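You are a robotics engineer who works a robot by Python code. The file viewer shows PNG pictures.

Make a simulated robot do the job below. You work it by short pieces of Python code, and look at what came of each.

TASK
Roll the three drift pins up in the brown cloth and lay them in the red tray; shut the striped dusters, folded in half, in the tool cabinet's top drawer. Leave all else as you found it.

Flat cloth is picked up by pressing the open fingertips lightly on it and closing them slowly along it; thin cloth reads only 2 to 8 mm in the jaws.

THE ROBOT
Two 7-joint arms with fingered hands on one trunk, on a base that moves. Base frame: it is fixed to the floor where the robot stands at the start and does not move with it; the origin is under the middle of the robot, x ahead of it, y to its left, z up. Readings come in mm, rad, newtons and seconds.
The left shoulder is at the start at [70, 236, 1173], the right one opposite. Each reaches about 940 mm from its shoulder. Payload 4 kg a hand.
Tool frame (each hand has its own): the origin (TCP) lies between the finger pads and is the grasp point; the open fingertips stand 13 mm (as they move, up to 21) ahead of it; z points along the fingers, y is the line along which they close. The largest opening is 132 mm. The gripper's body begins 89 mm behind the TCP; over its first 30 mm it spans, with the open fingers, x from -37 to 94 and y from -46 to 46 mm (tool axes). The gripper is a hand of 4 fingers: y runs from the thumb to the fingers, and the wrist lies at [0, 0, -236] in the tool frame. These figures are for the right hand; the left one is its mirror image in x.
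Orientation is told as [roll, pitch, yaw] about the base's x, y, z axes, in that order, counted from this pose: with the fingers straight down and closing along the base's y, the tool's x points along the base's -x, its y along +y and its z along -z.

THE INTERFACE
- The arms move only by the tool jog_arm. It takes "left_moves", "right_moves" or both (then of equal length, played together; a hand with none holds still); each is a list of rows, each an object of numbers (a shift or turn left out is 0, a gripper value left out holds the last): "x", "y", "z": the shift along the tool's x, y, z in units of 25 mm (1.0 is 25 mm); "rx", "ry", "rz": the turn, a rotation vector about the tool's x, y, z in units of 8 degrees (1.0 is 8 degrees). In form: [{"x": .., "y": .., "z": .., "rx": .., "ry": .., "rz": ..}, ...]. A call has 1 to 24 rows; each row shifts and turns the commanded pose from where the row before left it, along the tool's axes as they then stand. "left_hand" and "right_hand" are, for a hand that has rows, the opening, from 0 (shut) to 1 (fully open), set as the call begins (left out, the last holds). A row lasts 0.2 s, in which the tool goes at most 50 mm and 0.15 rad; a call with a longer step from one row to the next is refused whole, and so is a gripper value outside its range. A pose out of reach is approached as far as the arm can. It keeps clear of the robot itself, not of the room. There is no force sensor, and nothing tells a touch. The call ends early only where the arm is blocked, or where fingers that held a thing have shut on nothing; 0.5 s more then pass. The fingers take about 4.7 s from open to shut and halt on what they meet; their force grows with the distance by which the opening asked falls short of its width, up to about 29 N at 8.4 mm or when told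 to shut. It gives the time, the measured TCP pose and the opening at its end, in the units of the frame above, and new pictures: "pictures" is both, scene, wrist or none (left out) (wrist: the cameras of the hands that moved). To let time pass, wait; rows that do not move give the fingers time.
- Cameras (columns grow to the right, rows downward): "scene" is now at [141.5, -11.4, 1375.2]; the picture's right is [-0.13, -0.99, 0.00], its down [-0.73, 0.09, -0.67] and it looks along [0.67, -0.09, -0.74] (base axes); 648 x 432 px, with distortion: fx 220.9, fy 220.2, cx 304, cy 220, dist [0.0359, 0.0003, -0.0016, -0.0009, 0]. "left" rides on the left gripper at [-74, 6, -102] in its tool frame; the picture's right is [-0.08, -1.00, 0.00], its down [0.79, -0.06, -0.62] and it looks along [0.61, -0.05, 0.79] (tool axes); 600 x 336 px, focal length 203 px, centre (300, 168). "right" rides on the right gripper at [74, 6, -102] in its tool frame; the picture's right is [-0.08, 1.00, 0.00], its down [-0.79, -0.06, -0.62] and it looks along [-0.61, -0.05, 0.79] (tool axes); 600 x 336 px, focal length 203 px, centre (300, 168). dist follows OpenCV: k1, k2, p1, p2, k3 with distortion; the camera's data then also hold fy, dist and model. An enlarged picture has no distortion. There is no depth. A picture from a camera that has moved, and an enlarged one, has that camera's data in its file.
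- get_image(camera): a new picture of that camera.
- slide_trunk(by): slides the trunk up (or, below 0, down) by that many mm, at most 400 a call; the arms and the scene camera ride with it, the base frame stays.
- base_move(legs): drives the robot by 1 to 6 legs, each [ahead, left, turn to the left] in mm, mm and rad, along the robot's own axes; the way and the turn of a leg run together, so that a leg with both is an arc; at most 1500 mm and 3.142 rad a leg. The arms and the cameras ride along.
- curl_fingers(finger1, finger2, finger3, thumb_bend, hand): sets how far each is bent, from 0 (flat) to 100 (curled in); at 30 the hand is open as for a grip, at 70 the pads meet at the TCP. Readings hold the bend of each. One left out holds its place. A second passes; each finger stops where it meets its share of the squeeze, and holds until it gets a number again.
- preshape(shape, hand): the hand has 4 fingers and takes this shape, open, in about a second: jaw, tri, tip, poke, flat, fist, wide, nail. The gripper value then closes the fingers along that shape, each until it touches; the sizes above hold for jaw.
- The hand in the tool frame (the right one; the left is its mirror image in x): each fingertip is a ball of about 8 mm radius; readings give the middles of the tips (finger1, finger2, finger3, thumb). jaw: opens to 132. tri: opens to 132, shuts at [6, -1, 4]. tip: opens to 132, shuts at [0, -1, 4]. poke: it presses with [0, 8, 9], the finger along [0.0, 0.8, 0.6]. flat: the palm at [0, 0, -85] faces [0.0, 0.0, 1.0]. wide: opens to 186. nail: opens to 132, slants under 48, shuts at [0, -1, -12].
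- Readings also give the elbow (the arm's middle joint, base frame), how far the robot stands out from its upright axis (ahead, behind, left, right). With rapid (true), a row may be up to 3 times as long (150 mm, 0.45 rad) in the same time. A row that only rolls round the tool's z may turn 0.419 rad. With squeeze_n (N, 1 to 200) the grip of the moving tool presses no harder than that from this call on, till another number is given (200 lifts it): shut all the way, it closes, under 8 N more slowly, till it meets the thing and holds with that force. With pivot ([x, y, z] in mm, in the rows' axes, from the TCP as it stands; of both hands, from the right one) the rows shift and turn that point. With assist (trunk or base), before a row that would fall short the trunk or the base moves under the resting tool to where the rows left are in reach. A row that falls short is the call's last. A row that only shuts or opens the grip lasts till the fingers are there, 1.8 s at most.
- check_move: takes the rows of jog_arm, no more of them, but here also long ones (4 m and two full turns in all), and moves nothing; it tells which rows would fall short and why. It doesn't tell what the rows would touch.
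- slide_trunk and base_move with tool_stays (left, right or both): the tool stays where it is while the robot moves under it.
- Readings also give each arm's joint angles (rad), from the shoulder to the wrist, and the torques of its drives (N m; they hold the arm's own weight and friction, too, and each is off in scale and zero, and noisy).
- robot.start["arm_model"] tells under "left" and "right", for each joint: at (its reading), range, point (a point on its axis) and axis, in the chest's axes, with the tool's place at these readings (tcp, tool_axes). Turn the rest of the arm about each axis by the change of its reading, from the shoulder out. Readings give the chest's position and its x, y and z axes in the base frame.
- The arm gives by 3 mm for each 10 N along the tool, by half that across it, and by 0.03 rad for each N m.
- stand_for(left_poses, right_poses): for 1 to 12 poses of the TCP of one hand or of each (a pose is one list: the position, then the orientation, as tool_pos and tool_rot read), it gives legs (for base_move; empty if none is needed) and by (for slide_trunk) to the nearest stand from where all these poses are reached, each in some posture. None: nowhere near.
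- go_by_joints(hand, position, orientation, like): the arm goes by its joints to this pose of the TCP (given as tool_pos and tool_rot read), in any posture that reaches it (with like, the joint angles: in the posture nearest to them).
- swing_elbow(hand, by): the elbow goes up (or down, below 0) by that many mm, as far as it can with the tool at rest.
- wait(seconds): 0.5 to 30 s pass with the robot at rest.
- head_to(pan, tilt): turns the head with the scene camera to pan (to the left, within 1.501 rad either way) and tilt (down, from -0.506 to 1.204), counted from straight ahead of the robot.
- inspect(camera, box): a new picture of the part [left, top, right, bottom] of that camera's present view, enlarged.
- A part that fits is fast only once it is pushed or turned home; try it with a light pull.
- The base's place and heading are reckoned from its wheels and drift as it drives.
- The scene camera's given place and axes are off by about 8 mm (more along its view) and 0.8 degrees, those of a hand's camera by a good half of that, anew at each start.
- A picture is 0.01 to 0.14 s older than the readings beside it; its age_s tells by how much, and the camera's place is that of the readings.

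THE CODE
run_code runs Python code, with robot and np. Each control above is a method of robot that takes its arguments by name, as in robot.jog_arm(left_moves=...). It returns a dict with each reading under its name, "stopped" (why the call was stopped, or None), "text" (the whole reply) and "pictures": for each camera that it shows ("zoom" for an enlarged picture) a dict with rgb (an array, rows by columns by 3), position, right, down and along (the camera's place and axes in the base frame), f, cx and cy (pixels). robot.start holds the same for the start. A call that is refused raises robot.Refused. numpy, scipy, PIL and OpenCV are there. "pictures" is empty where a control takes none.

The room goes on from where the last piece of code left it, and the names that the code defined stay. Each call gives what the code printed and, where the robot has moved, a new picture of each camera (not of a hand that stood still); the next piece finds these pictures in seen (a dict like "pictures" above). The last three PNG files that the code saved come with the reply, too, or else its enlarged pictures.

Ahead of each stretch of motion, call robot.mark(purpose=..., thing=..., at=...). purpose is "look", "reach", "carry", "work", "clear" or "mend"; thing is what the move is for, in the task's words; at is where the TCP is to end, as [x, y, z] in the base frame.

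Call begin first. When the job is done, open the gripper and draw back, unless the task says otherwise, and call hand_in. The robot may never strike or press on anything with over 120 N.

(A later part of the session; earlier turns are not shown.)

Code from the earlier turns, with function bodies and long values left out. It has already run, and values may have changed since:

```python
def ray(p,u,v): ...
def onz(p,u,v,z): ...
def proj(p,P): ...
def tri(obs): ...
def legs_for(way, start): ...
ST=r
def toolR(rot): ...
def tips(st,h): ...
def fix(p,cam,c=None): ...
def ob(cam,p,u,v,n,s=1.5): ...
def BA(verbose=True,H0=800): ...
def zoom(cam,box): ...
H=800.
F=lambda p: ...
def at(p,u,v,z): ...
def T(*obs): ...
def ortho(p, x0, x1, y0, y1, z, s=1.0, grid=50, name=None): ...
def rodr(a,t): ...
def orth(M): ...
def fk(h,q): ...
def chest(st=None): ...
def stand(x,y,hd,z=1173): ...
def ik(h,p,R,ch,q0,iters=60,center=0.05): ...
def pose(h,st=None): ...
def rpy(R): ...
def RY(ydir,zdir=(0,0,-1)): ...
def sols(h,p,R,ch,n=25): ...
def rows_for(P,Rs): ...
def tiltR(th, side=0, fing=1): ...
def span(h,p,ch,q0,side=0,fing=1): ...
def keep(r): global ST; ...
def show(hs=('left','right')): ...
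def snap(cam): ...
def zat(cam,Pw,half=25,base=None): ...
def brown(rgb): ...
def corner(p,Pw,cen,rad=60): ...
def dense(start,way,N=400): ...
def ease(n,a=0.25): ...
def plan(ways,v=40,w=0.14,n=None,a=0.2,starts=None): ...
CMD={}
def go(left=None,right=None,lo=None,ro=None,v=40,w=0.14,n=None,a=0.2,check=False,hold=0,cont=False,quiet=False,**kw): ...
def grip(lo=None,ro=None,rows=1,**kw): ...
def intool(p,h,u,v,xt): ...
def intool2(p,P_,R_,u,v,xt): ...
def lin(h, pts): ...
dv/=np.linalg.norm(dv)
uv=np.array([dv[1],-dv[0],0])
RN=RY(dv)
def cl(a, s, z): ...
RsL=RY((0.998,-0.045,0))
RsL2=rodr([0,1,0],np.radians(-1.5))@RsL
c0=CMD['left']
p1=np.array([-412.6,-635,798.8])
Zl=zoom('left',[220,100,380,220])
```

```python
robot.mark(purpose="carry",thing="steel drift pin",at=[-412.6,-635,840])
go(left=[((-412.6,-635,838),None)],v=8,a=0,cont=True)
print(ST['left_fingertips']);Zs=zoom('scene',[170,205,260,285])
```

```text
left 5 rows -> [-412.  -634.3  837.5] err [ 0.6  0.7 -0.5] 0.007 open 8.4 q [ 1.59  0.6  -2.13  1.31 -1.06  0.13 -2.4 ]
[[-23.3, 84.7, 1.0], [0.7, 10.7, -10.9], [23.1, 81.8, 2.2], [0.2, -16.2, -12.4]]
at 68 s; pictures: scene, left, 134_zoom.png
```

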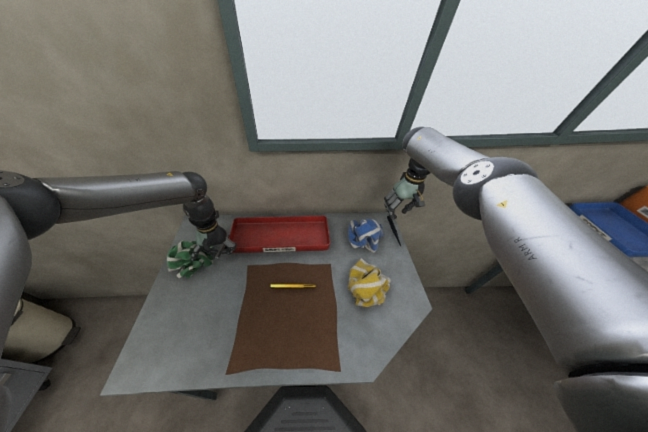

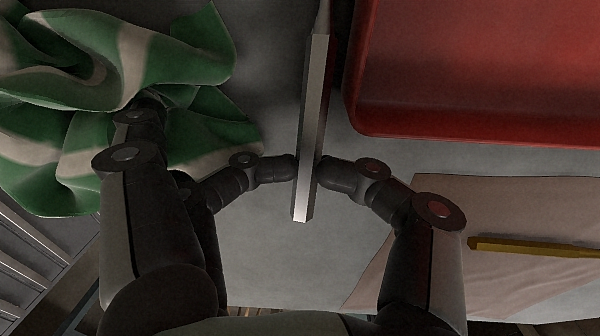

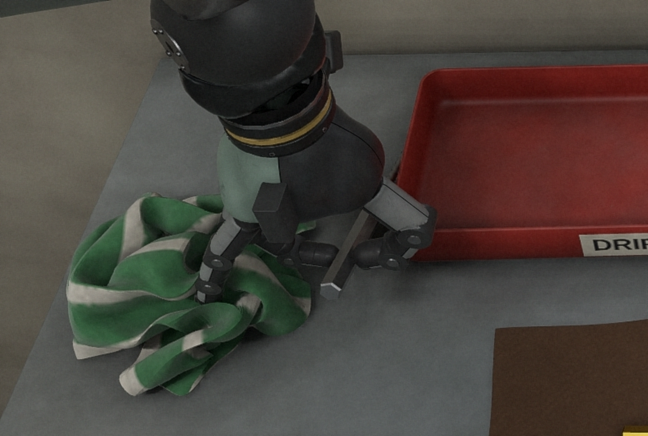

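```python
robot.mark(purpose="carry",thing="steel drift pin",at=[-674,-486,825])
Rp=RY(dv)
go(left=[((-415,-622,875),RsL2),((-480,-550,888),RY((0.85,0.5,0))),((-600,-495,870),RY((0.35,0.93,0))),((-672,-485,840),Rp)],v=25,w=0.125,a=0.25,cont=True)
print(ST['left_fingertips']);Zs=zat('scene',pose('left')[0],50);Zl=zoom('left',[180,0,420,260])
```

```text
left 18 rows -> [-672.4 -484.9  841.1] err [-0.4  0.1  1.1] 0.003 open 8.0 q [ 1.46  0.26 -1.89  1.7  -1.24 -0.15 -0.15]
[[-23.1, 78.9, 2.5], [0.7, 10.7, -10.9], [23.0, 77.8, 4.1], [0.2, -16.2, -12.4]]
at 72 s; pictures: scene, left, 138_zoom.png, 139_zoom.png
```

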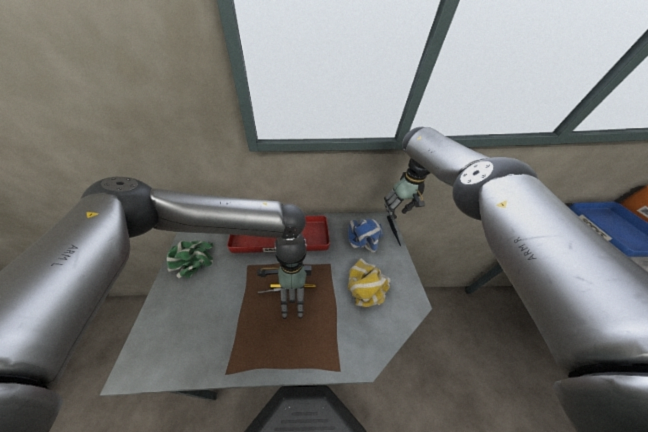

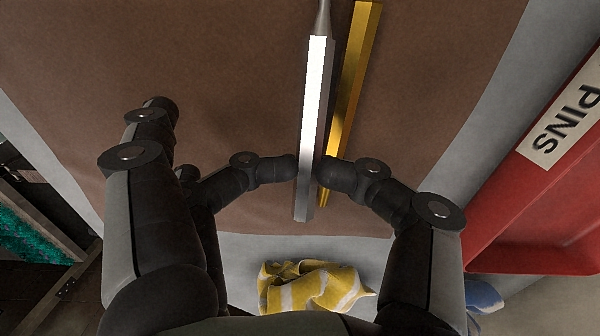

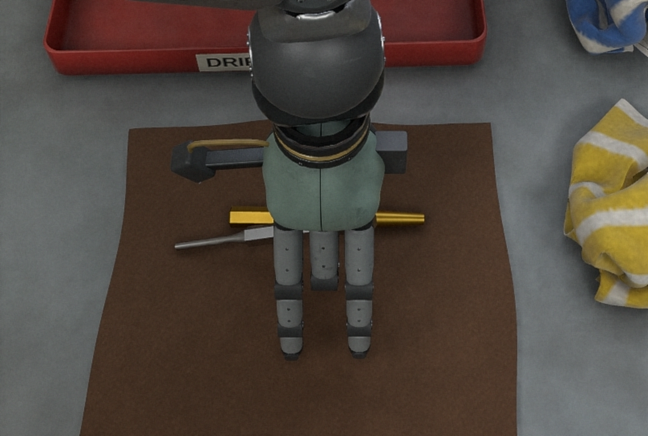

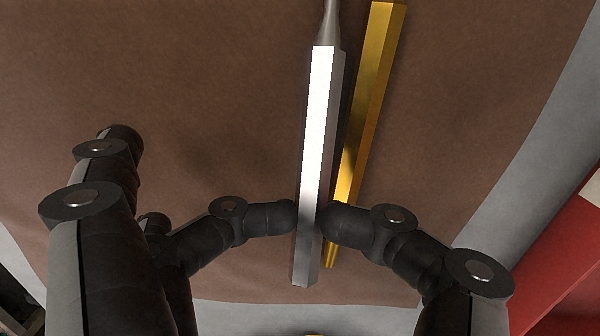

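```python
Rp2=rodr(dv,np.radians(-5))@Rp
print(Rp2[:,2])
go(left=[((-673,-484.5,823),Rp2)],v=8,a=0.3,cont=True)
robot.mark(purpose="clear",thing="steel drift pin",at=[-570,-500,900])
grip(lo=26,rows=3,squeeze_n=200)
go(left=[((-670,-485,860),Rp),((-560,-500,900),Rp)],v=40,cont=True)
Zs=zoom('scene',[235,250,345,325])
```

```text
[ 0.087 -0.004 -0.996]
left 3 rows -> [-673.2 -484.   823.8] err [-0.2  0.5  0.8] 0.01 open 8.0 q [ 1.46  0.15 -1.96  1.61 -1.26 -0.13 -0.12]
open 26.0 27.7 t 75.0
left 5 rows -> [-559.8 -499.6  900.5] err [0.2 0.4 0.5] 0.006 open 26.2 q [ 1.67  0.56 -1.98  1.92 -1.21 -0.04 -0.24]
at 77 s; pictures: scene, left, 144_zoom.png
```

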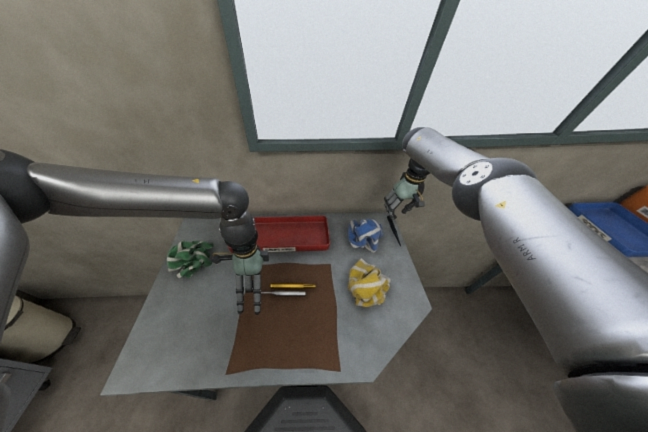

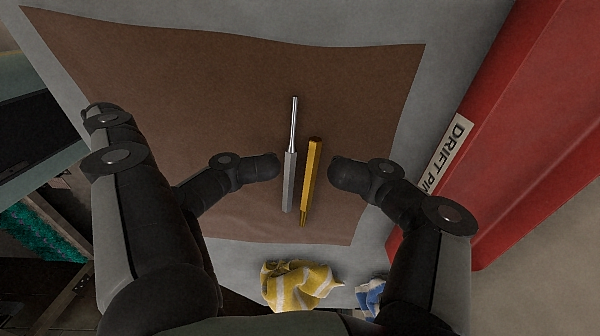

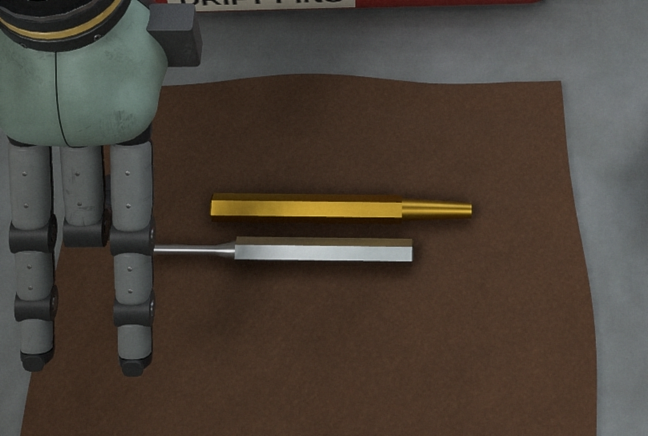

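```python
print('brass',at(Zs,212,206,H+10),at(Zs,471,209,H+10),'steel',at(Zs,412,250,H+9),at(Zs,237,249,H+9))
robot.mark(purpose="reach",thing="black drift pin",at=[-1087,-742,802])
keep(robot.base_move(legs=[[80,0,0]],tool_stays='right'));show()
keep(robot.preshape(shape='nail',hand='right'))
Zr=zoom('right',[200,0,400,260]);Zs=zoom('scene',[330,215,450,295])
```

```text
brass [-597.282 -508.009  810.   ] [-746.504 -498.78   810.   ] steel [-711.291 -476.509  809.   ] [-612.552 -481.982  809.   ]
left [-561.8 -579.1  900.7] z [ 0.  0. -1.] y [0.04 1.   0.  ] open 26.2 q [ 1.67  0.56 -1.98  1.92 -1.21 -0.04 -0.24]
right [-1063.7  -728.5   913.2] z [ 0. -0. -1.] y [1.   0.07 0.  ] open 27.7 q [ 1.7   0.63 -2.12  1.17 -1.17  0.28  0.45]
t 79.0 base [-690.4, -109.0, -1.604] chest [-691.9, -113.1, 1299.8]
at 80 s; pictures: scene, right, left, 148_zoom.png, 149_zoom.png
```

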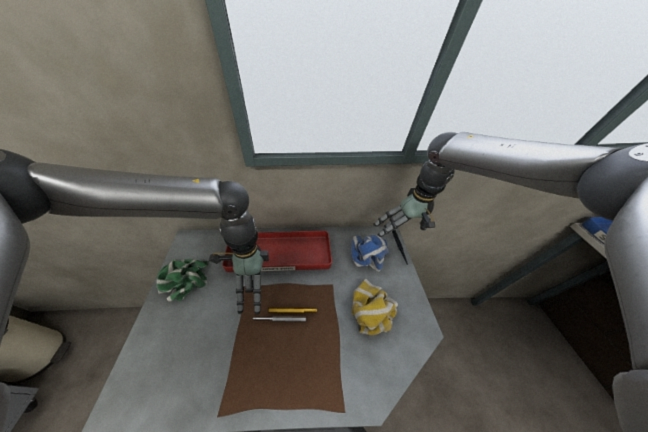

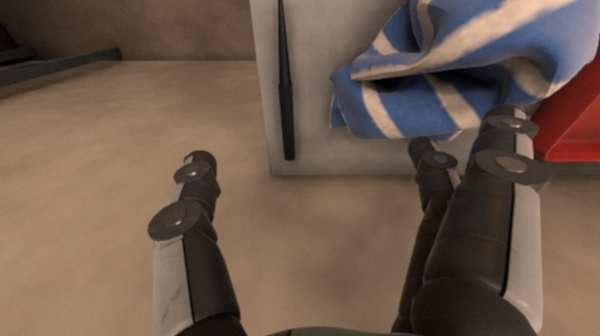

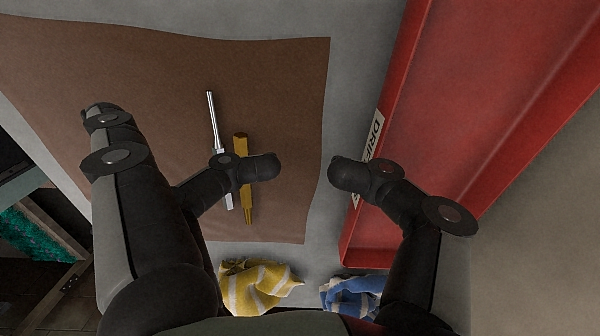

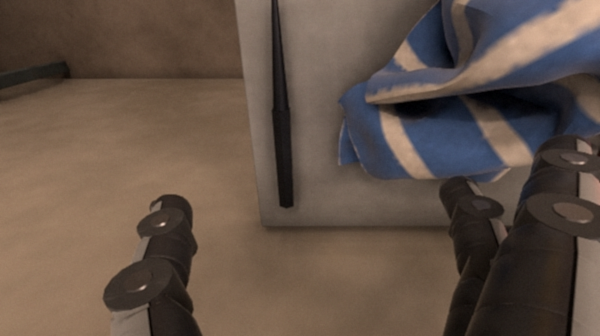

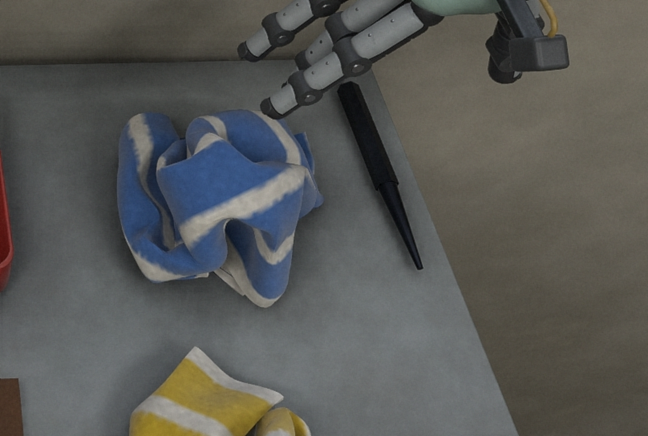

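```python
print('hand: butt',at(Zr,286,205,H+8),'sh',at(Zr,281,110,H+8),'w',at(Zr,274,140,H+6),at(Zr,292,140,H+6),'edge',at(Zr,251,130,H),at(Zr,262,225,H))
print('scene: butt',at(Zs,348,84,H+8),'sh',at(Zs,386,184,H+8),'tip',at(Zs,420,268,H+6),'edge',at(Zs,372,62,H),at(Zs,430,210,H))
print('blue',[at(Zr,u,v,H+5).round(0) for u,v in [(340,165),(340,98),(400,180),(500,175)]])
```

```text
hand: butt [-1083.245  -799.811   808.   ] sh [-1083.059  -711.325   808.   ] w [-1090.3    -735.546   806.   ] [-1075.503  -735.744   806.   ] edge [-1109.274  -729.159   800.   ] [-1110.569  -831.297   800.   ]
scene: butt [-1087.311  -802.014   808.   ] sh [-1085.559  -712.225   808.   ] tip [-1086.738  -646.498   806.   ] edge [-1117.049  -828.701   800.   ] [-1113.272  -694.555   800.   ]
blue [array([-1034.,  -759.,   805.]), array([-1039.,  -704.,   805.]), array([-978., -775.,  805.]), array([-888., -771.,  805.])]
at 80 s; pictures: none, as the robot has not moved
```

```python
RkR=RY((1,0.0,0))
go(right=[((-1083.5,-742,880),RkR),((-1083.5,-743,868),RkR)],ro=25,n=20,a=0.1)
print(ST['right_fingertips'],ST['right_joint torques'])
Zr=zoom('right',[220,30,380,230])
```

```text
right 20 rows -> [-1083.5  -744.9   868. ] err [ 0.  -1.9  0. ] 0.007 open 25.4 q [ 1.59  0.56 -2.13  0.95 -1.11  0.33  0.42]
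[[23.3, 101.0, -10.6], [-0.9, 21.0, -10.0], [-22.5, 102.1, -11.2], [-0.7, -22.7, -12.7]] [28.1, 0.8, 4.26, -3.27, -0.18, -0.03, -0.23]
at 85 s; pictures: scene, right, 152_zoom.png
```

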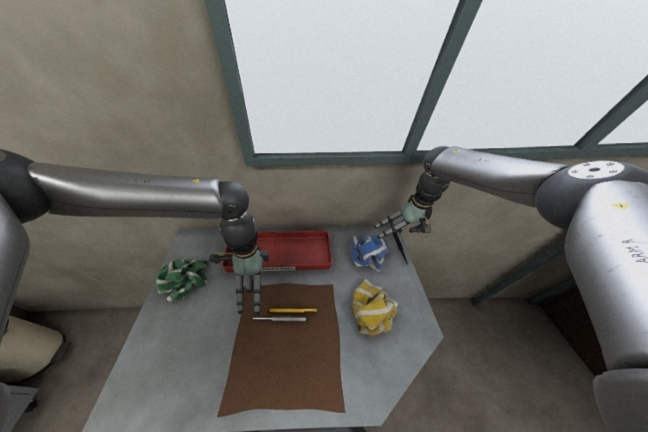

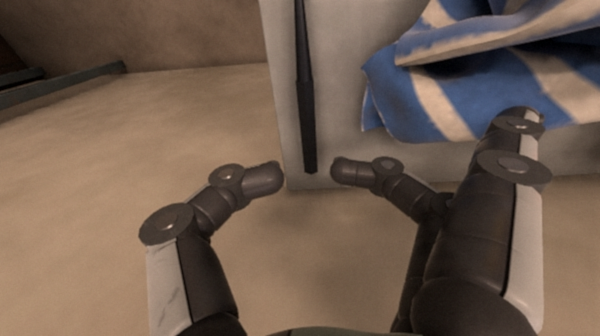

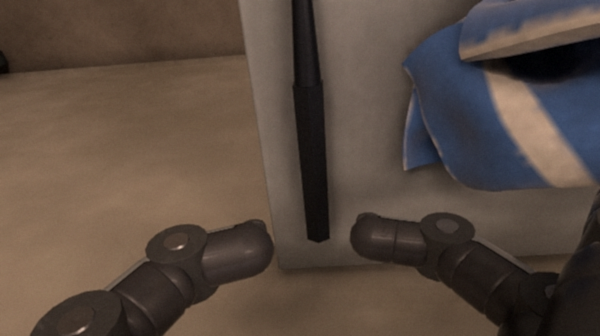

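```python
print(at(Zr,318,238,H+9),at(Zr,308,85,H+10),at(Zr,297,130,H+6),at(Zr,325,130,H+6))
RkR2=rodr([0,1,0],np.radians(-2))@RkR
go(right=[((-1083,-742,830),RkR2),((-1083,-742,796),RkR2)],v=16,a=0.4)
print(ST['right_fingertips'],ST['right_joint torques'])
Zr=zoom('right',[220,100,380,220])
```

```text
[-1082.11  -799.78   809.  ] [-1082.098  -710.744   810.   ] [-1088.977  -732.47    806.   ] [-1075.127  -733.651   806.   ]
right 6 rows -> [-1082.8  -742.9   796.1] err [ 0.2 -0.9  0.1] 0.005 open 25.4 q [ 1.43  0.5  -2.13  0.78 -1.    0.36  0.39]
[[22.6, 102.7, -12.4], [-0.9, 21.0, -10.0], [-22.5, 102.1, -11.2], [-0.7, -22.7, -12.7]] [28.28, 2.22, 3.29, -2.88, -0.04, -0.21, -0.2]
at 87 s; pictures: scene, right, 155_zoom.png
```

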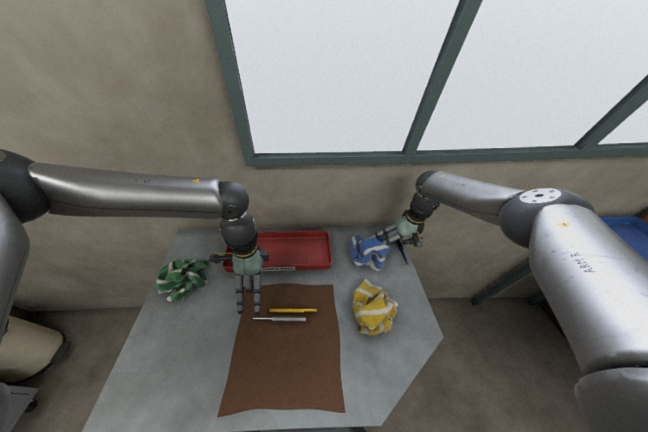

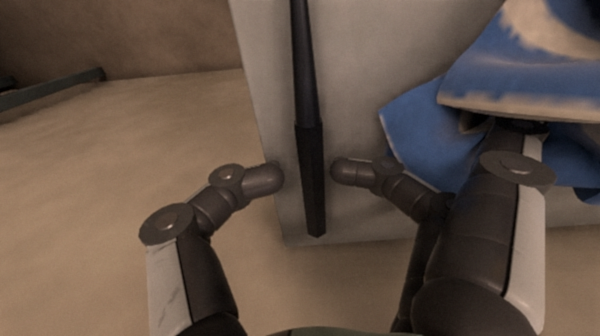

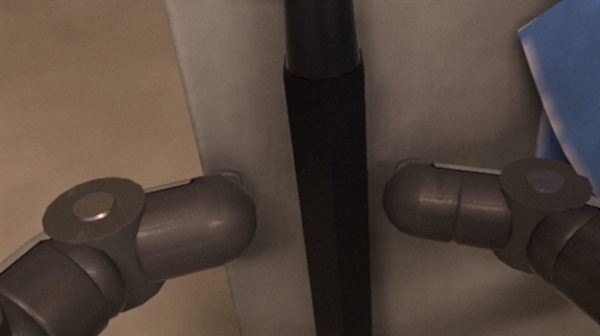

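```python
for z in (800,803,806): print(z,at(Zr,285,78,z),at(Zr,363,66,z))
go(right=[((-1082.3,-742,792.8),RkR2)],cont=True)
print(ST['right_fingertips'],ST['right_joint torques'])
```

```text
800 [-1088.792  -715.538   800.   ] [-1073.901  -714.684   800.   ]
803 [-1088.67  -714.03   803.  ] [-1074.233  -713.202   803.   ]
806 [-1088.548  -712.522   806.   ] [-1074.566  -711.72    806.   ]
right 1 rows -> [-1082.5  -742.5   793.8] err [-0.2 -0.5  1. ] 0.008 open 25.4 q [ 1.42  0.49 -2.13  0.77 -1.    0.36  0.39]
[[22.8, 102.8, -12.6], [-0.9, 21.0, -10.0], [-22.5, 102.1, -11.2], [0.8, -22.0, -12.9]] [27.28, 1.45, 3.16, -3.14, 0.0, 0.0, -0.23]
at 87 s; pictures: scene
```

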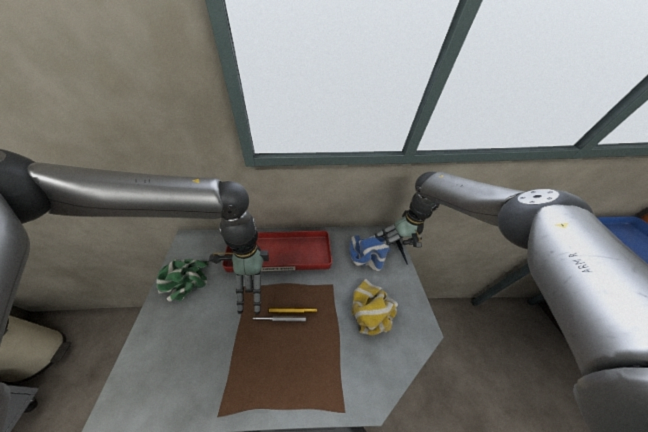

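```python
c0=CMD['right'];p1=c0[0]+[0,0,-1.2];CMD['right']=(p1,c0[1])
keep(robot.jog_arm(right_moves=rows_for([c0[0],p1,p1,p1,p1],[c0[1]]*5),right_hand=0,squeeze_n=10));show(['right'])
print(ST['right_fingertips'],ST['right_joint torques'])
robot.mark(purpose="carry",thing="black drift pin",at=[-1082,-742,830])
if ST['right_opening']>7:
    go(right=[((-1081,-742,830),None)],v=8,a=0,cont=True)
print(ST['right_fingertips']);Zs=zoom('scene',[340,200,450,285])
```

```text
right [-1080.2  -742.5   793.9] z [ 0.04 -0.   -1.  ] y [ 1.   -0.01  0.04] open 11.1 q [ 1.42  0.49 -2.13  0.77 -0.99  0.37  0.39]
t 88.7 base [-690.4, -109.0, -1.604] chest [-691.5, -113.1, 1299.8]
[[22.8, 99.2, -9.7], [0.1, 12.6, -11.1], [-22.4, 94.7, -5.8], [0.2, -16.7, -13.5]] [26.38, 3.07, 2.34, -3.64, -0.26, -1.21, -0.24]
right 5 rows -> [-1080.8  -742.5   831.3] err [ 0.2 -0.5  1.3] 0.008 open 10.5 q [ 1.5   0.55 -2.1   0.89 -1.06  0.32  0.4 ]
[[22.3, 84.3, 0.8], [0.1, 12.6, -11.1], [-22.8, 76.5, 4.0], [0.2, -16.7, -13.5]]
at 90 s; pictures: scene, right, 161_zoom.png
```

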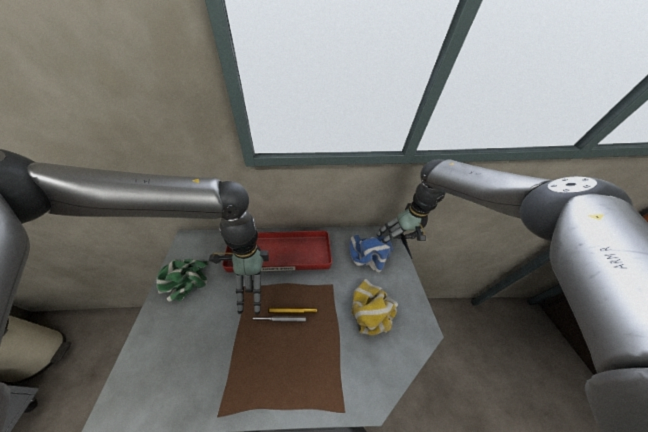

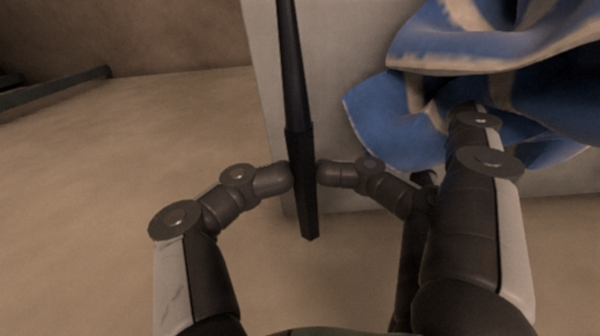

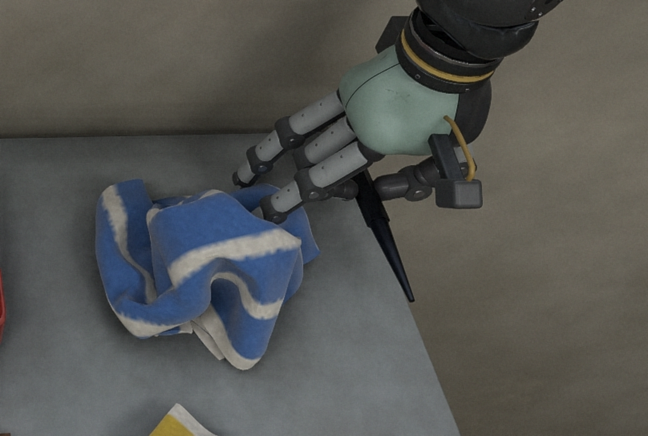

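```python
robot.mark(purpose="carry",thing="black drift pin",at=[-662,-491,814])
Rq=RY((0.09,1,0))
wr=[((-1070,-725,885),RkR2),((-960,-630,905),RY((0.85,0.5,0))),((-760,-520,885),RY((0.3,0.95,0))),((-662,-490,835),Rq)]
wl=[((-495,-575,900),Rp)]
go(left=wl,right=wr,v=32,w=0.125,a=0.25)
Zs=zat('scene',pose('right')[0],45);Zr=zoom('right',[200,20,400,260])
```

```text
left 21 rows -> [-494.5 -574.7  900.1] err [0.5 0.3 0.1] 0.004 open 26.2 q [ 1.7   0.74 -2.02  1.99 -1.2  -0.06 -0.36]
right 21 rows -> [-662.8 -488.   833.5] err [-0.8  2.  -1.5] 0.006 open 10.5 q [ 1.56 -0.01 -2.06  1.79 -1.1  -0.12  0.26]
at 96 s; pictures: scene, right, left, 165_zoom.png, 166_zoom.png
```

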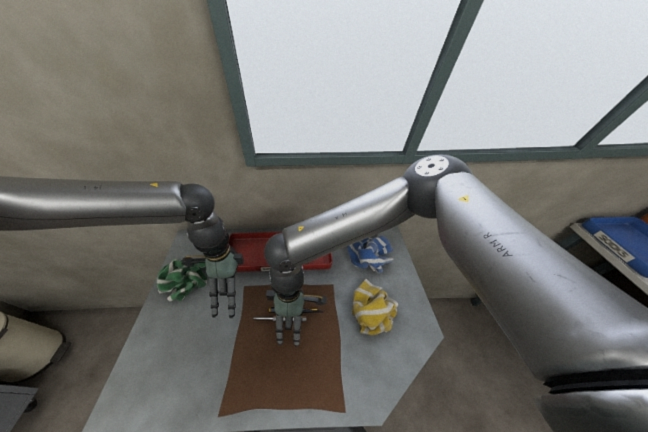

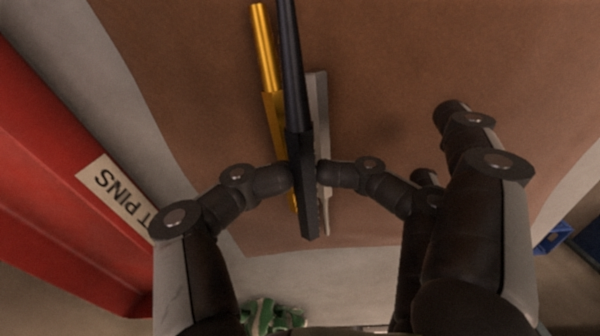

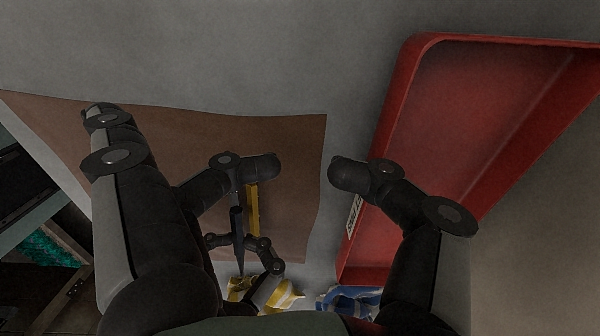

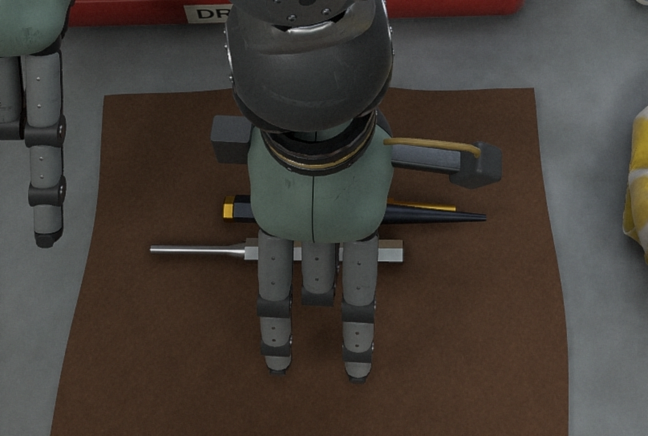

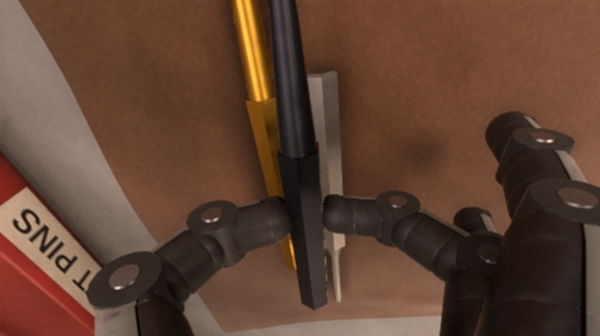

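```python
a1=at(Zr,338,72,H+6);a2=at(Zr,247,102,H+7);b1=at(Zr,298,155,844);b2=at(Zr,315,305,844);print(a1,a2,b1,b2)
gy=(a1[1]+a2[1])/2-0.05*((a1[0]+a2[0])/2+662)*-1*-1
print(gy)
Rq=RY((0.05,1,0))
go(right=[((-662,gy+2,815),Rq)],v=8,a=0.3)
robot.mark(purpose="clear",thing="black drift pin",at=[-750,-560,900])
grip(ro=26,rows=3,squeeze_n=200)
go(right=[((-666,-492,850),Rq),((-750,-555,890),RN)],v=40)
Zs=zoom('scene',[235,270,345,345])
```

```text
[-707.594 -469.602  806.   ] [-702.561 -510.877  807.   ] [-691.619 -489.33   844.   ] [-598.421 -496.717  844.   ]
-488.0854732434438
right 3 rows -> [-661.7 -486.5  814.5] err [ 0.3 -0.4 -0.5] 0.005 open 10.5 q [ 1.52 -0.02 -2.09  1.75 -1.07 -0.14  0.19]
open 26.2 26.2 t 99.0
right 5 rows -> [-750.5 -555.8  889.6] err [-0.5 -0.8 -0.4] 0.009 open 26.5 q [ 1.71  0.25 -2.05  1.85 -1.1   0.02  0.  ]
at 101 s; pictures: scene, right, 171_zoom.png
```

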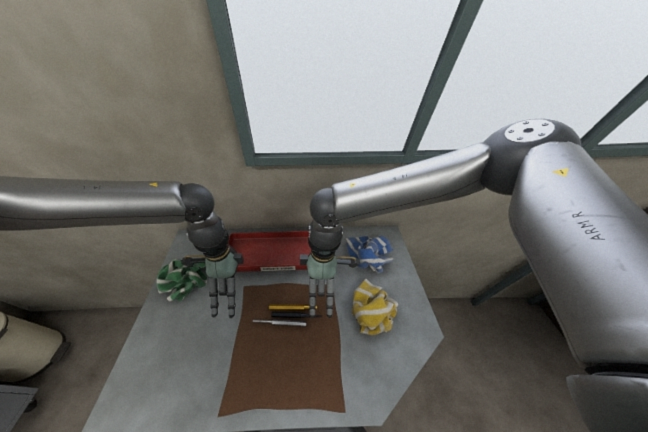

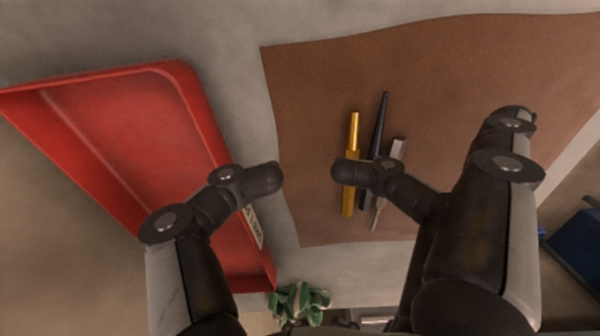

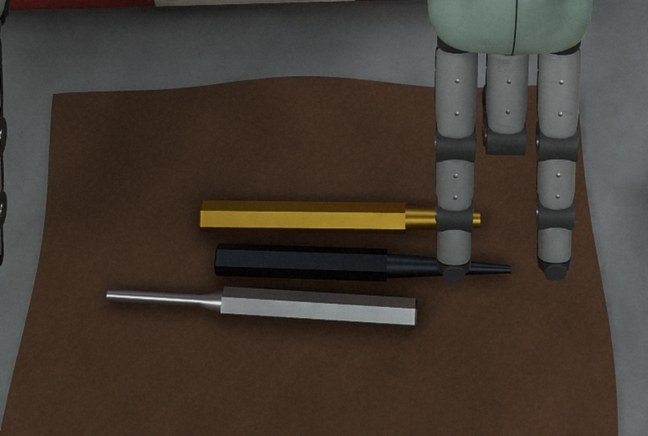

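```python
print('pins',[at(Zs,u,v,H+9).round(0) for u,v in [(201,214),(481,218),(215,261),(511,269),(107,295),(417,309)]])
print('edge',[at(Zs,u,v,801.5).round(0) for u,v in [(53,93),(110,91),(170,86),(300,76),(430,86),(500,86)]])
Zr=zoom('right',[200,0,420,260]);
robot.mark(purpose="reach",thing="brown cloth, far edge",at=[-563,-563,820])
keep(robot.preshape(shape='jaw',hand='left'));keep(robot.preshape(shape='jaw',hand='right'))
Rf=rodr([1,0,0],np.radians(2))@RN;print(Rf[:,2],Rf[:,1])
go(left=[((-555,-564,880),Rf),((-563,-563,850),Rf)],right=[((-753,-557,880),Rf),((-753,-556,843),Rf)],lo=40,ro=40,n=17,a=0.1)
Zl=zoom('left',[200,60,420,240]);Zr=zoom('right',[180,60,400,240])
```

```text
pins [array([-596., -517.,  809.]), array([-747., -507.,  809.]), array([-605., -492.,  809.]), array([-760., -480.,  809.]), array([-550., -477.,  809.]), array([-710., -463.,  809.])]
edge [array([-506., -594.,  802.]), array([-539., -593.,  802.]), array([-573., -595.,  802.]), array([-649., -597.,  802.]), array([-724., -587.,  801.]), array([-765., -585.,  802.])]
[ 0.     0.035 -0.999] [0.045 0.998 0.035]
left 17 rows -> [-563.5 -562.7  849.9] err [-0.5  0.3 -0.1] 0.004 open 40.7 q [ 1.57  0.53 -2.03  1.87 -1.14 -0.1  -0.27]
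right 17 rows -> [-753.3 -555.5  842.5] err [-0.3  0.5 -0.5] 0.003 open 41.2 q [ 1.62  0.22 -2.11  1.75 -1.04 -0.02 -0.05]
at 106 s; pictures: scene, right, left, 173_zoom.png, 177_zoom.png, 178_zoom.png
```

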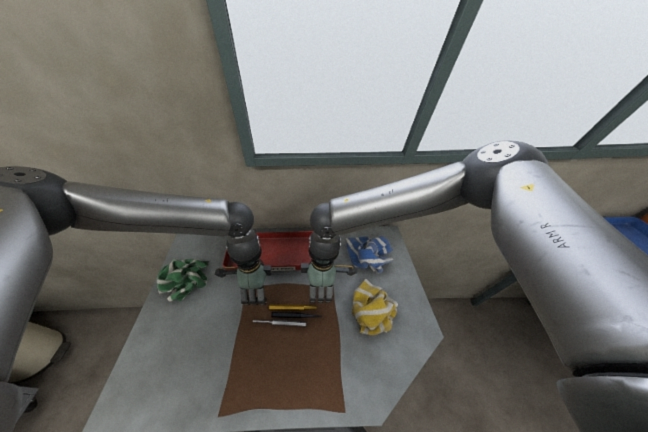

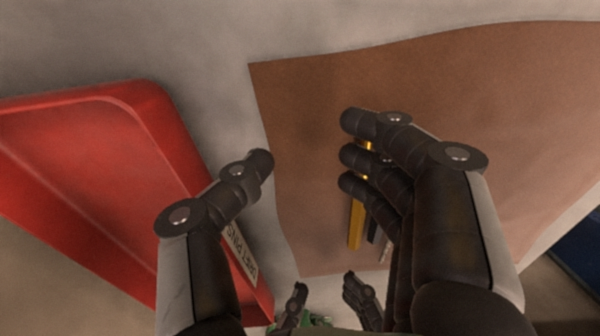

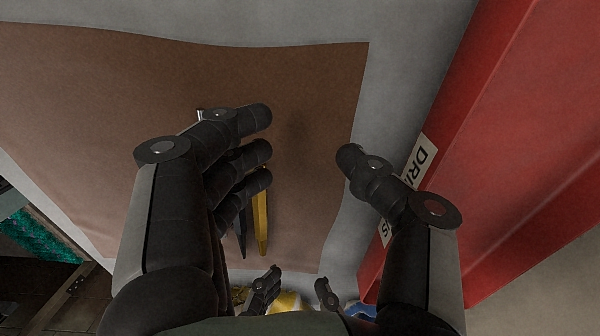

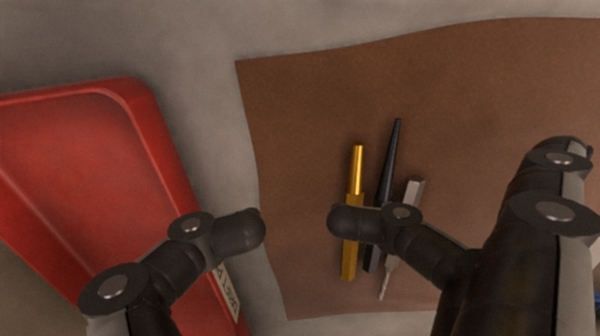

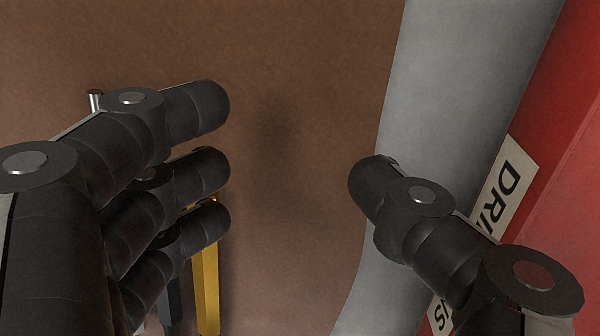

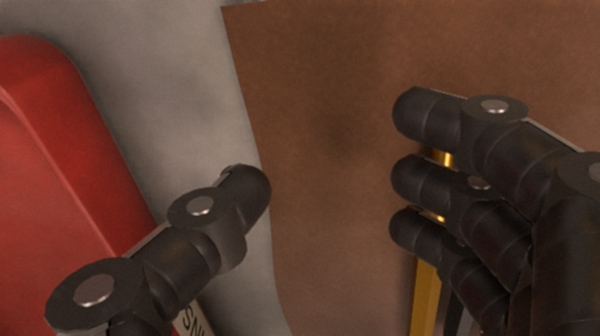

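```python
eL=at(Zl,379,130,806);eR=at(Zr,255,135,799);print(eL,eR,at(Zl,218,210,812),at(Zr,418,265,806))
print(tips(ST,'left').round(0),tips(ST,'right').round(0))
go(left=[((-563,eL[1]+5+29,818.5),Rf)],right=[((-753,eR[1]+5+29,811.5),Rf)],v=10,a=0.4)
print(ST['left_joint torques'],ST['right_joint torques'])
Zl=zoom('left',[200,60,420,240]);Zr=zoom('right',[180,60,400,240])
```

```text
[-565.052 -597.155  806.   ] [-757.12  -586.961  799.   ] [-606.826 -528.204  812.   ] [-671.613 -517.12   806.   ]
[[-539. -536.  847.]
 [-562. -534.  845.]
 [-586. -534.  847.]
 [-565. -594.  846.]] [[-775. -527.  838.]
 [-752. -526.  839.]
 [-729. -528.  838.]
 [-755. -585.  838.]]
left 5 rows -> [-563.5 -563.3  819.3] err [-0.5 -0.1  0.8] 0.006 open 40.7 q [ 1.51  0.51 -2.05  1.81 -1.1  -0.14 -0.3 ]
right 5 rows -> [-752.3 -553.7  813.4] err [ 0.7 -0.7  1.9] 0.007 open 41.2 q [ 1.56  0.21 -2.14  1.7  -1.01 -0.05 -0.08]
[25.88, 0.68, 8.25, 3.41, -0.01, 0.18, -0.08] [22.3, 1.07, 4.71, -0.4, -0.19, -0.14, -0.22]
at 108 s; pictures: scene, right, left, 181_zoom.png, 182_zoom.png
```

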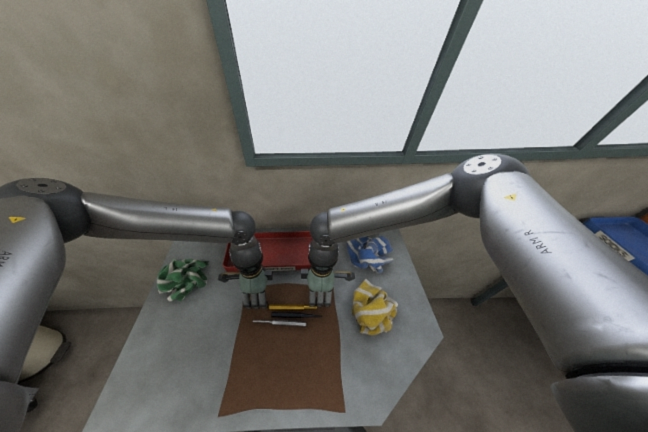

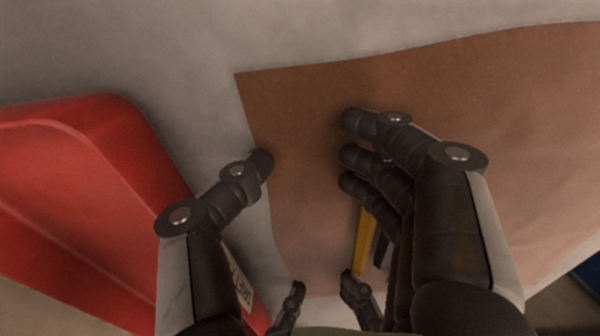

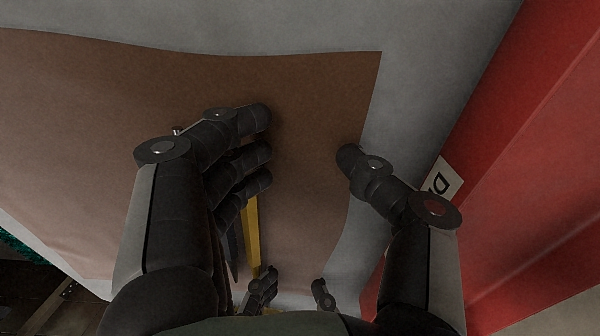

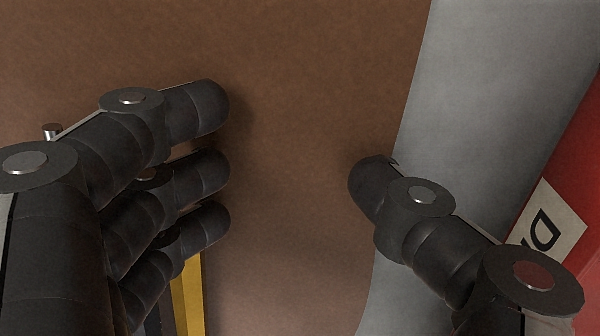

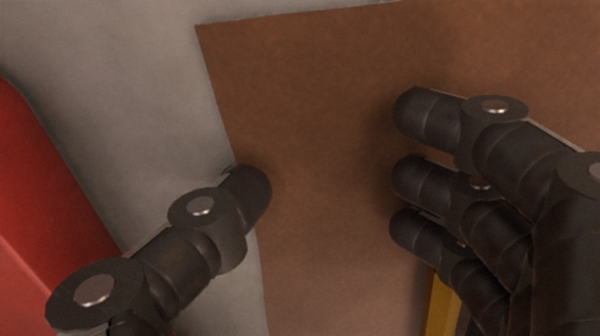

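```python
def rowsto(h,offs,R=None):
    # offs: world offsets from the commanded pose, one per row
    p0,R0=CMD[h];P=[p0]+[p0+np.array(o,float) for o in offs];Rs=[R0]+[R0 if R is None else R]*len(offs)
    CMD[h]=(P[-1],Rs[-1]);return rows_for(P,Rs)
robot.mark(purpose="work",thing="brown cloth, pinch far edge",at=[-563,-549,818])
sh=np.minimum(np.arange(1,13)*1.4,14)
keep(robot.jog_arm(left_moves=rowsto('left',[dv*s+[0,0,-1] for s in sh]),right_moves=rowsto('right',[dv*s for s in sh]),left_hand=0,right_hand=0,squeeze_n=7));show()
print(ST['left_fingertips'],ST['right_fingertips'])
Zl=zoom('left',[200,60,420,240]);Zr=zoom('right',[180,60,400,240])
```

```text
left [-562.5 -549.9  819.8] z [-0.    0.03 -1.  ] y [0.04 1.   0.03] open 0.0 q [ 1.51  0.52 -2.05  1.86 -1.1  -0.16 -0.27]
right [-751.3 -540.   814.3] z [ 0.    0.03 -1.  ] y [0.04 1.   0.03] open 0.0 q [ 1.56  0.21 -2.13  1.75 -1.02 -0.08 -0.05]
t 110.7 base [-690.4, -109.0, -1.604] chest [-690.7, -112.1, 1300.6]
[[-23.3, 0.0, 4.8], [-0.7, 4.8, 7.1], [23.3, 0.7, 5.6], [-0.7, -8.5, 3.6]] [[23.4, -3.3, 3.8], [-0.3, 5.7, 7.4], [-23.8, 0.2, 5.1], [0.6, -11.8, 4.3]]
at 111 s; pictures: scene, right, left, 185_zoom.png, 186_zoom.png
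```

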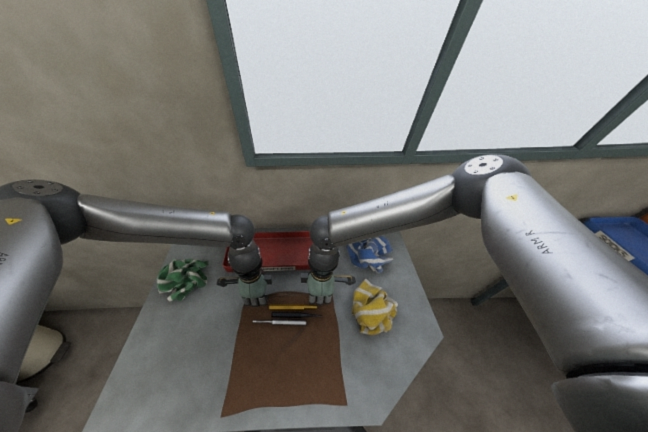

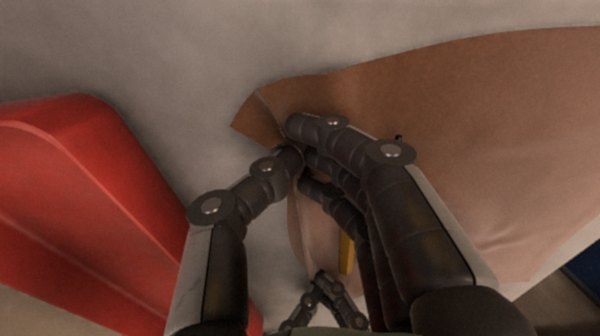

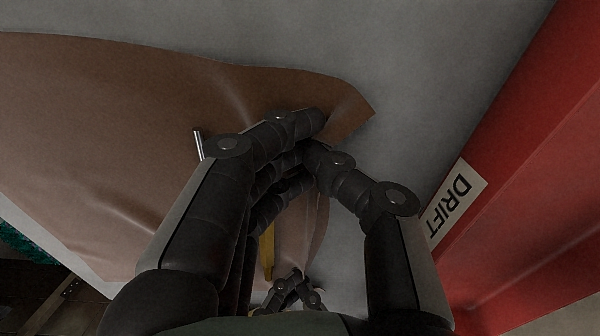

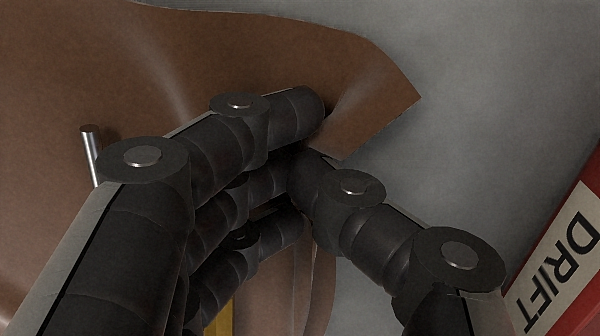

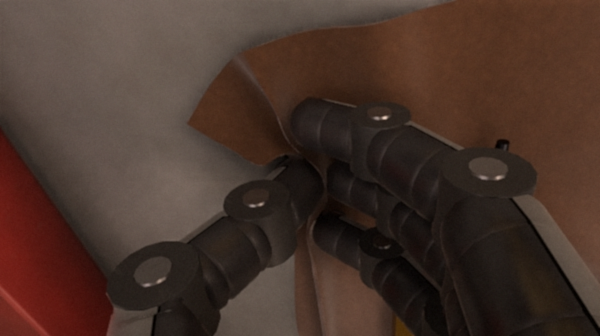

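```python
robot.mark(purpose="work",thing="brown cloth, fold over the drift pins",at=[-561,-505,860])
def both(offs,tilts,cont=True,**kw):
    # same world offsets from the commanded poses, tilt about the roll axis
    W={}
    for h in ('left','right'):
        p0=CMD[h][0];W[h]=[(p0+dv*s+[0,0,z],rodr(uv,np.radians(t))@RN) for (s,z),t in zip(offs,tilts)]
    return go(left=W['left'],right=W['right'],cont=cont,**kw)
both([(4,18),(18,36),(42,44)],[2,-2,-8],v=12,a=0.3,lo=0,ro=0,squeeze_n=25)
print(ST['left_fingertips'],ST['right_fingertips'])
Zs=zoom('scene',[225,255,355,345])
```

```text
left 7 rows -> [-560.9 -507.7  861.7] err [-0.4 -0.5  0.2] 0.007 open 0.0 q [ 1.57  0.58 -2.04  2.2  -1.18 -0.41 -0.02]
right 7 rows -> [-749.9 -497.4  855.8] err [ 0.6 -0.4  0.3] 0.007 open 0.0 q [ 1.64  0.21 -2.12  2.07 -1.1  -0.32  0.24]
[[-22.8, 3.1, 5.5], [0.4, 7.7, 6.2], [23.0, 2.8, 5.1], [-0.3, -6.5, 2.8]] [[23.2, -12.8, -1.2], [0.2, 8.5, 6.5], [-23.3, -10.5, -0.8], [-0.2, -7.7, 3.3]]
at 113 s; pictures: scene, right, left, 189_zoom.png
```

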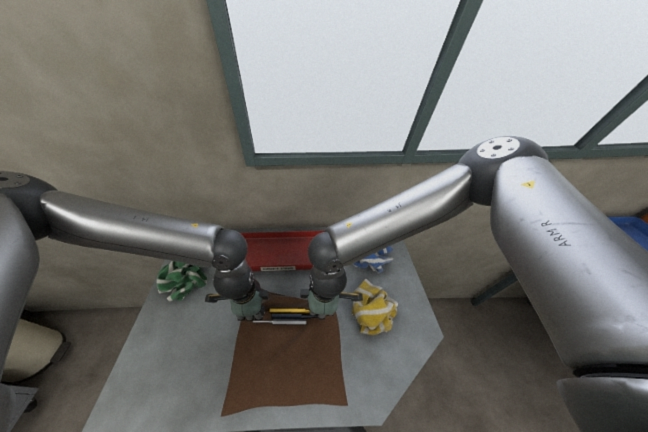

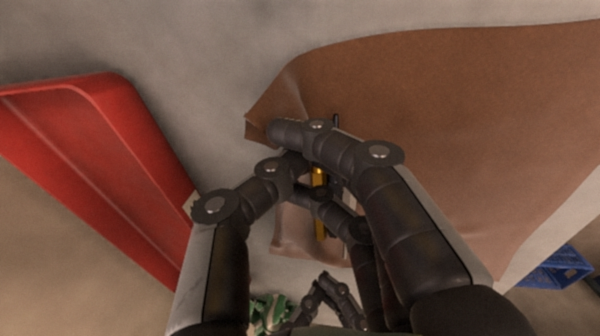

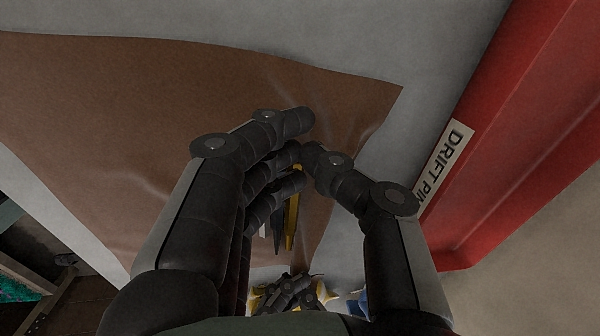

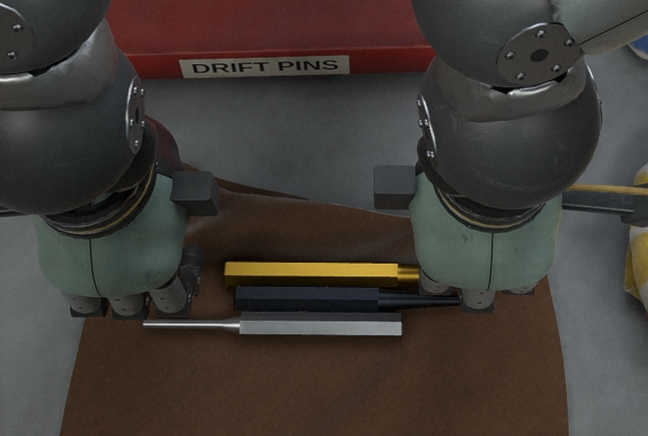

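```python
Zl=zoom('left',[200,50,440,300]);Zr=zoom('right',[200,40,440,290]);Zs2=zoom('scene',[205,275,365,425])
print('pins',[at(Zs,u,v,H+9).round(0) for u,v in [(226,273),(398,274),(235,298),(460,301),(143,325),(401,325)]])
print([l for l in ST['text'].split('\n')][-8:])
```

```text
pins [array([-600., -503.,  809.]), array([-710., -497.,  809.]), array([-607., -487.,  809.]), array([-748., -478.,  809.]), array([-551., -474.,  809.]), array([-710., -466.,  809.])]
["left joints allow a turn about the tool's z of: [3.142, -2.967]", "right joints allow a turn about the tool's z of: [2.793, -3.316]", 'trunk travel left (down, up): [-779.0, 161.0]', 'robot x, y, heading: [-690.4, -109.0, -1.604]', 'stands out: [480.0, 290.0, 480.0, 360.0]', 'chest position: [-690.5, -112.7, 1299.2]', 'chest axes: [[-0.0344, -0.9994, -0.0036], [0.9994, -0.0344, -0.0005], [0.0004, -0.0037, 1.0]]', 'head pan, tilt: [0.0, 0.848]']
at 114 s; pictures: 191_zoom.png, 192_zoom.png, 193_zoom.png
```

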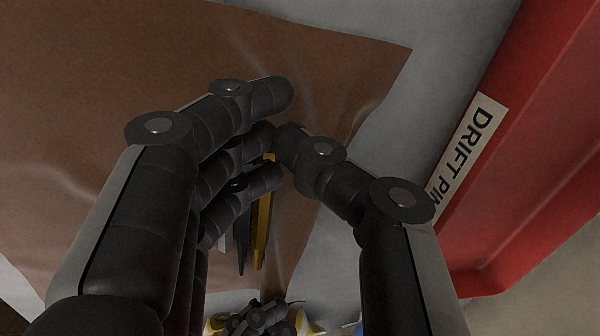

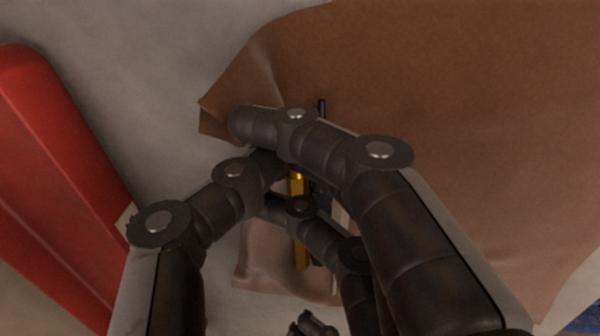

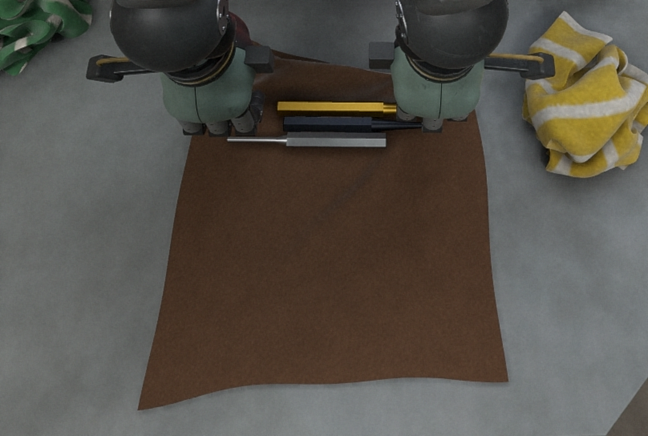

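```python
robot.mark(purpose="mend",thing="brown cloth, far edge",at=[-560,-560,880])
go(left=[((-556,-558,880),Rf)],right=[((-756,-550,873),Rf)],lo=52,ro=52,n=9,squeeze_n=200)
Zl=zoom('left',[200,20,440,290]);Zr=zoom('right',[180,20,420,290]);Zs=zoom('scene',[225,255,355,345])
```

```text
left 9 rows -> [-556.  -558.4  880.1] err [ 0.  -0.4  0.1] 0.003 open 51.0 q [ 1.63  0.57 -2.    1.95 -1.19 -0.07 -0.24]
right 9 rows -> [-756.1 -549.4  873.3] err [-0.1  0.6  0.3] 0.007 open 51.9 q [ 1.67  0.26 -2.07  1.83 -1.09  0.01 -0.02]
at 116 s; pictures: scene, right, left, 195_zoom.png, 196_zoom.png, 197_zoom.png
```

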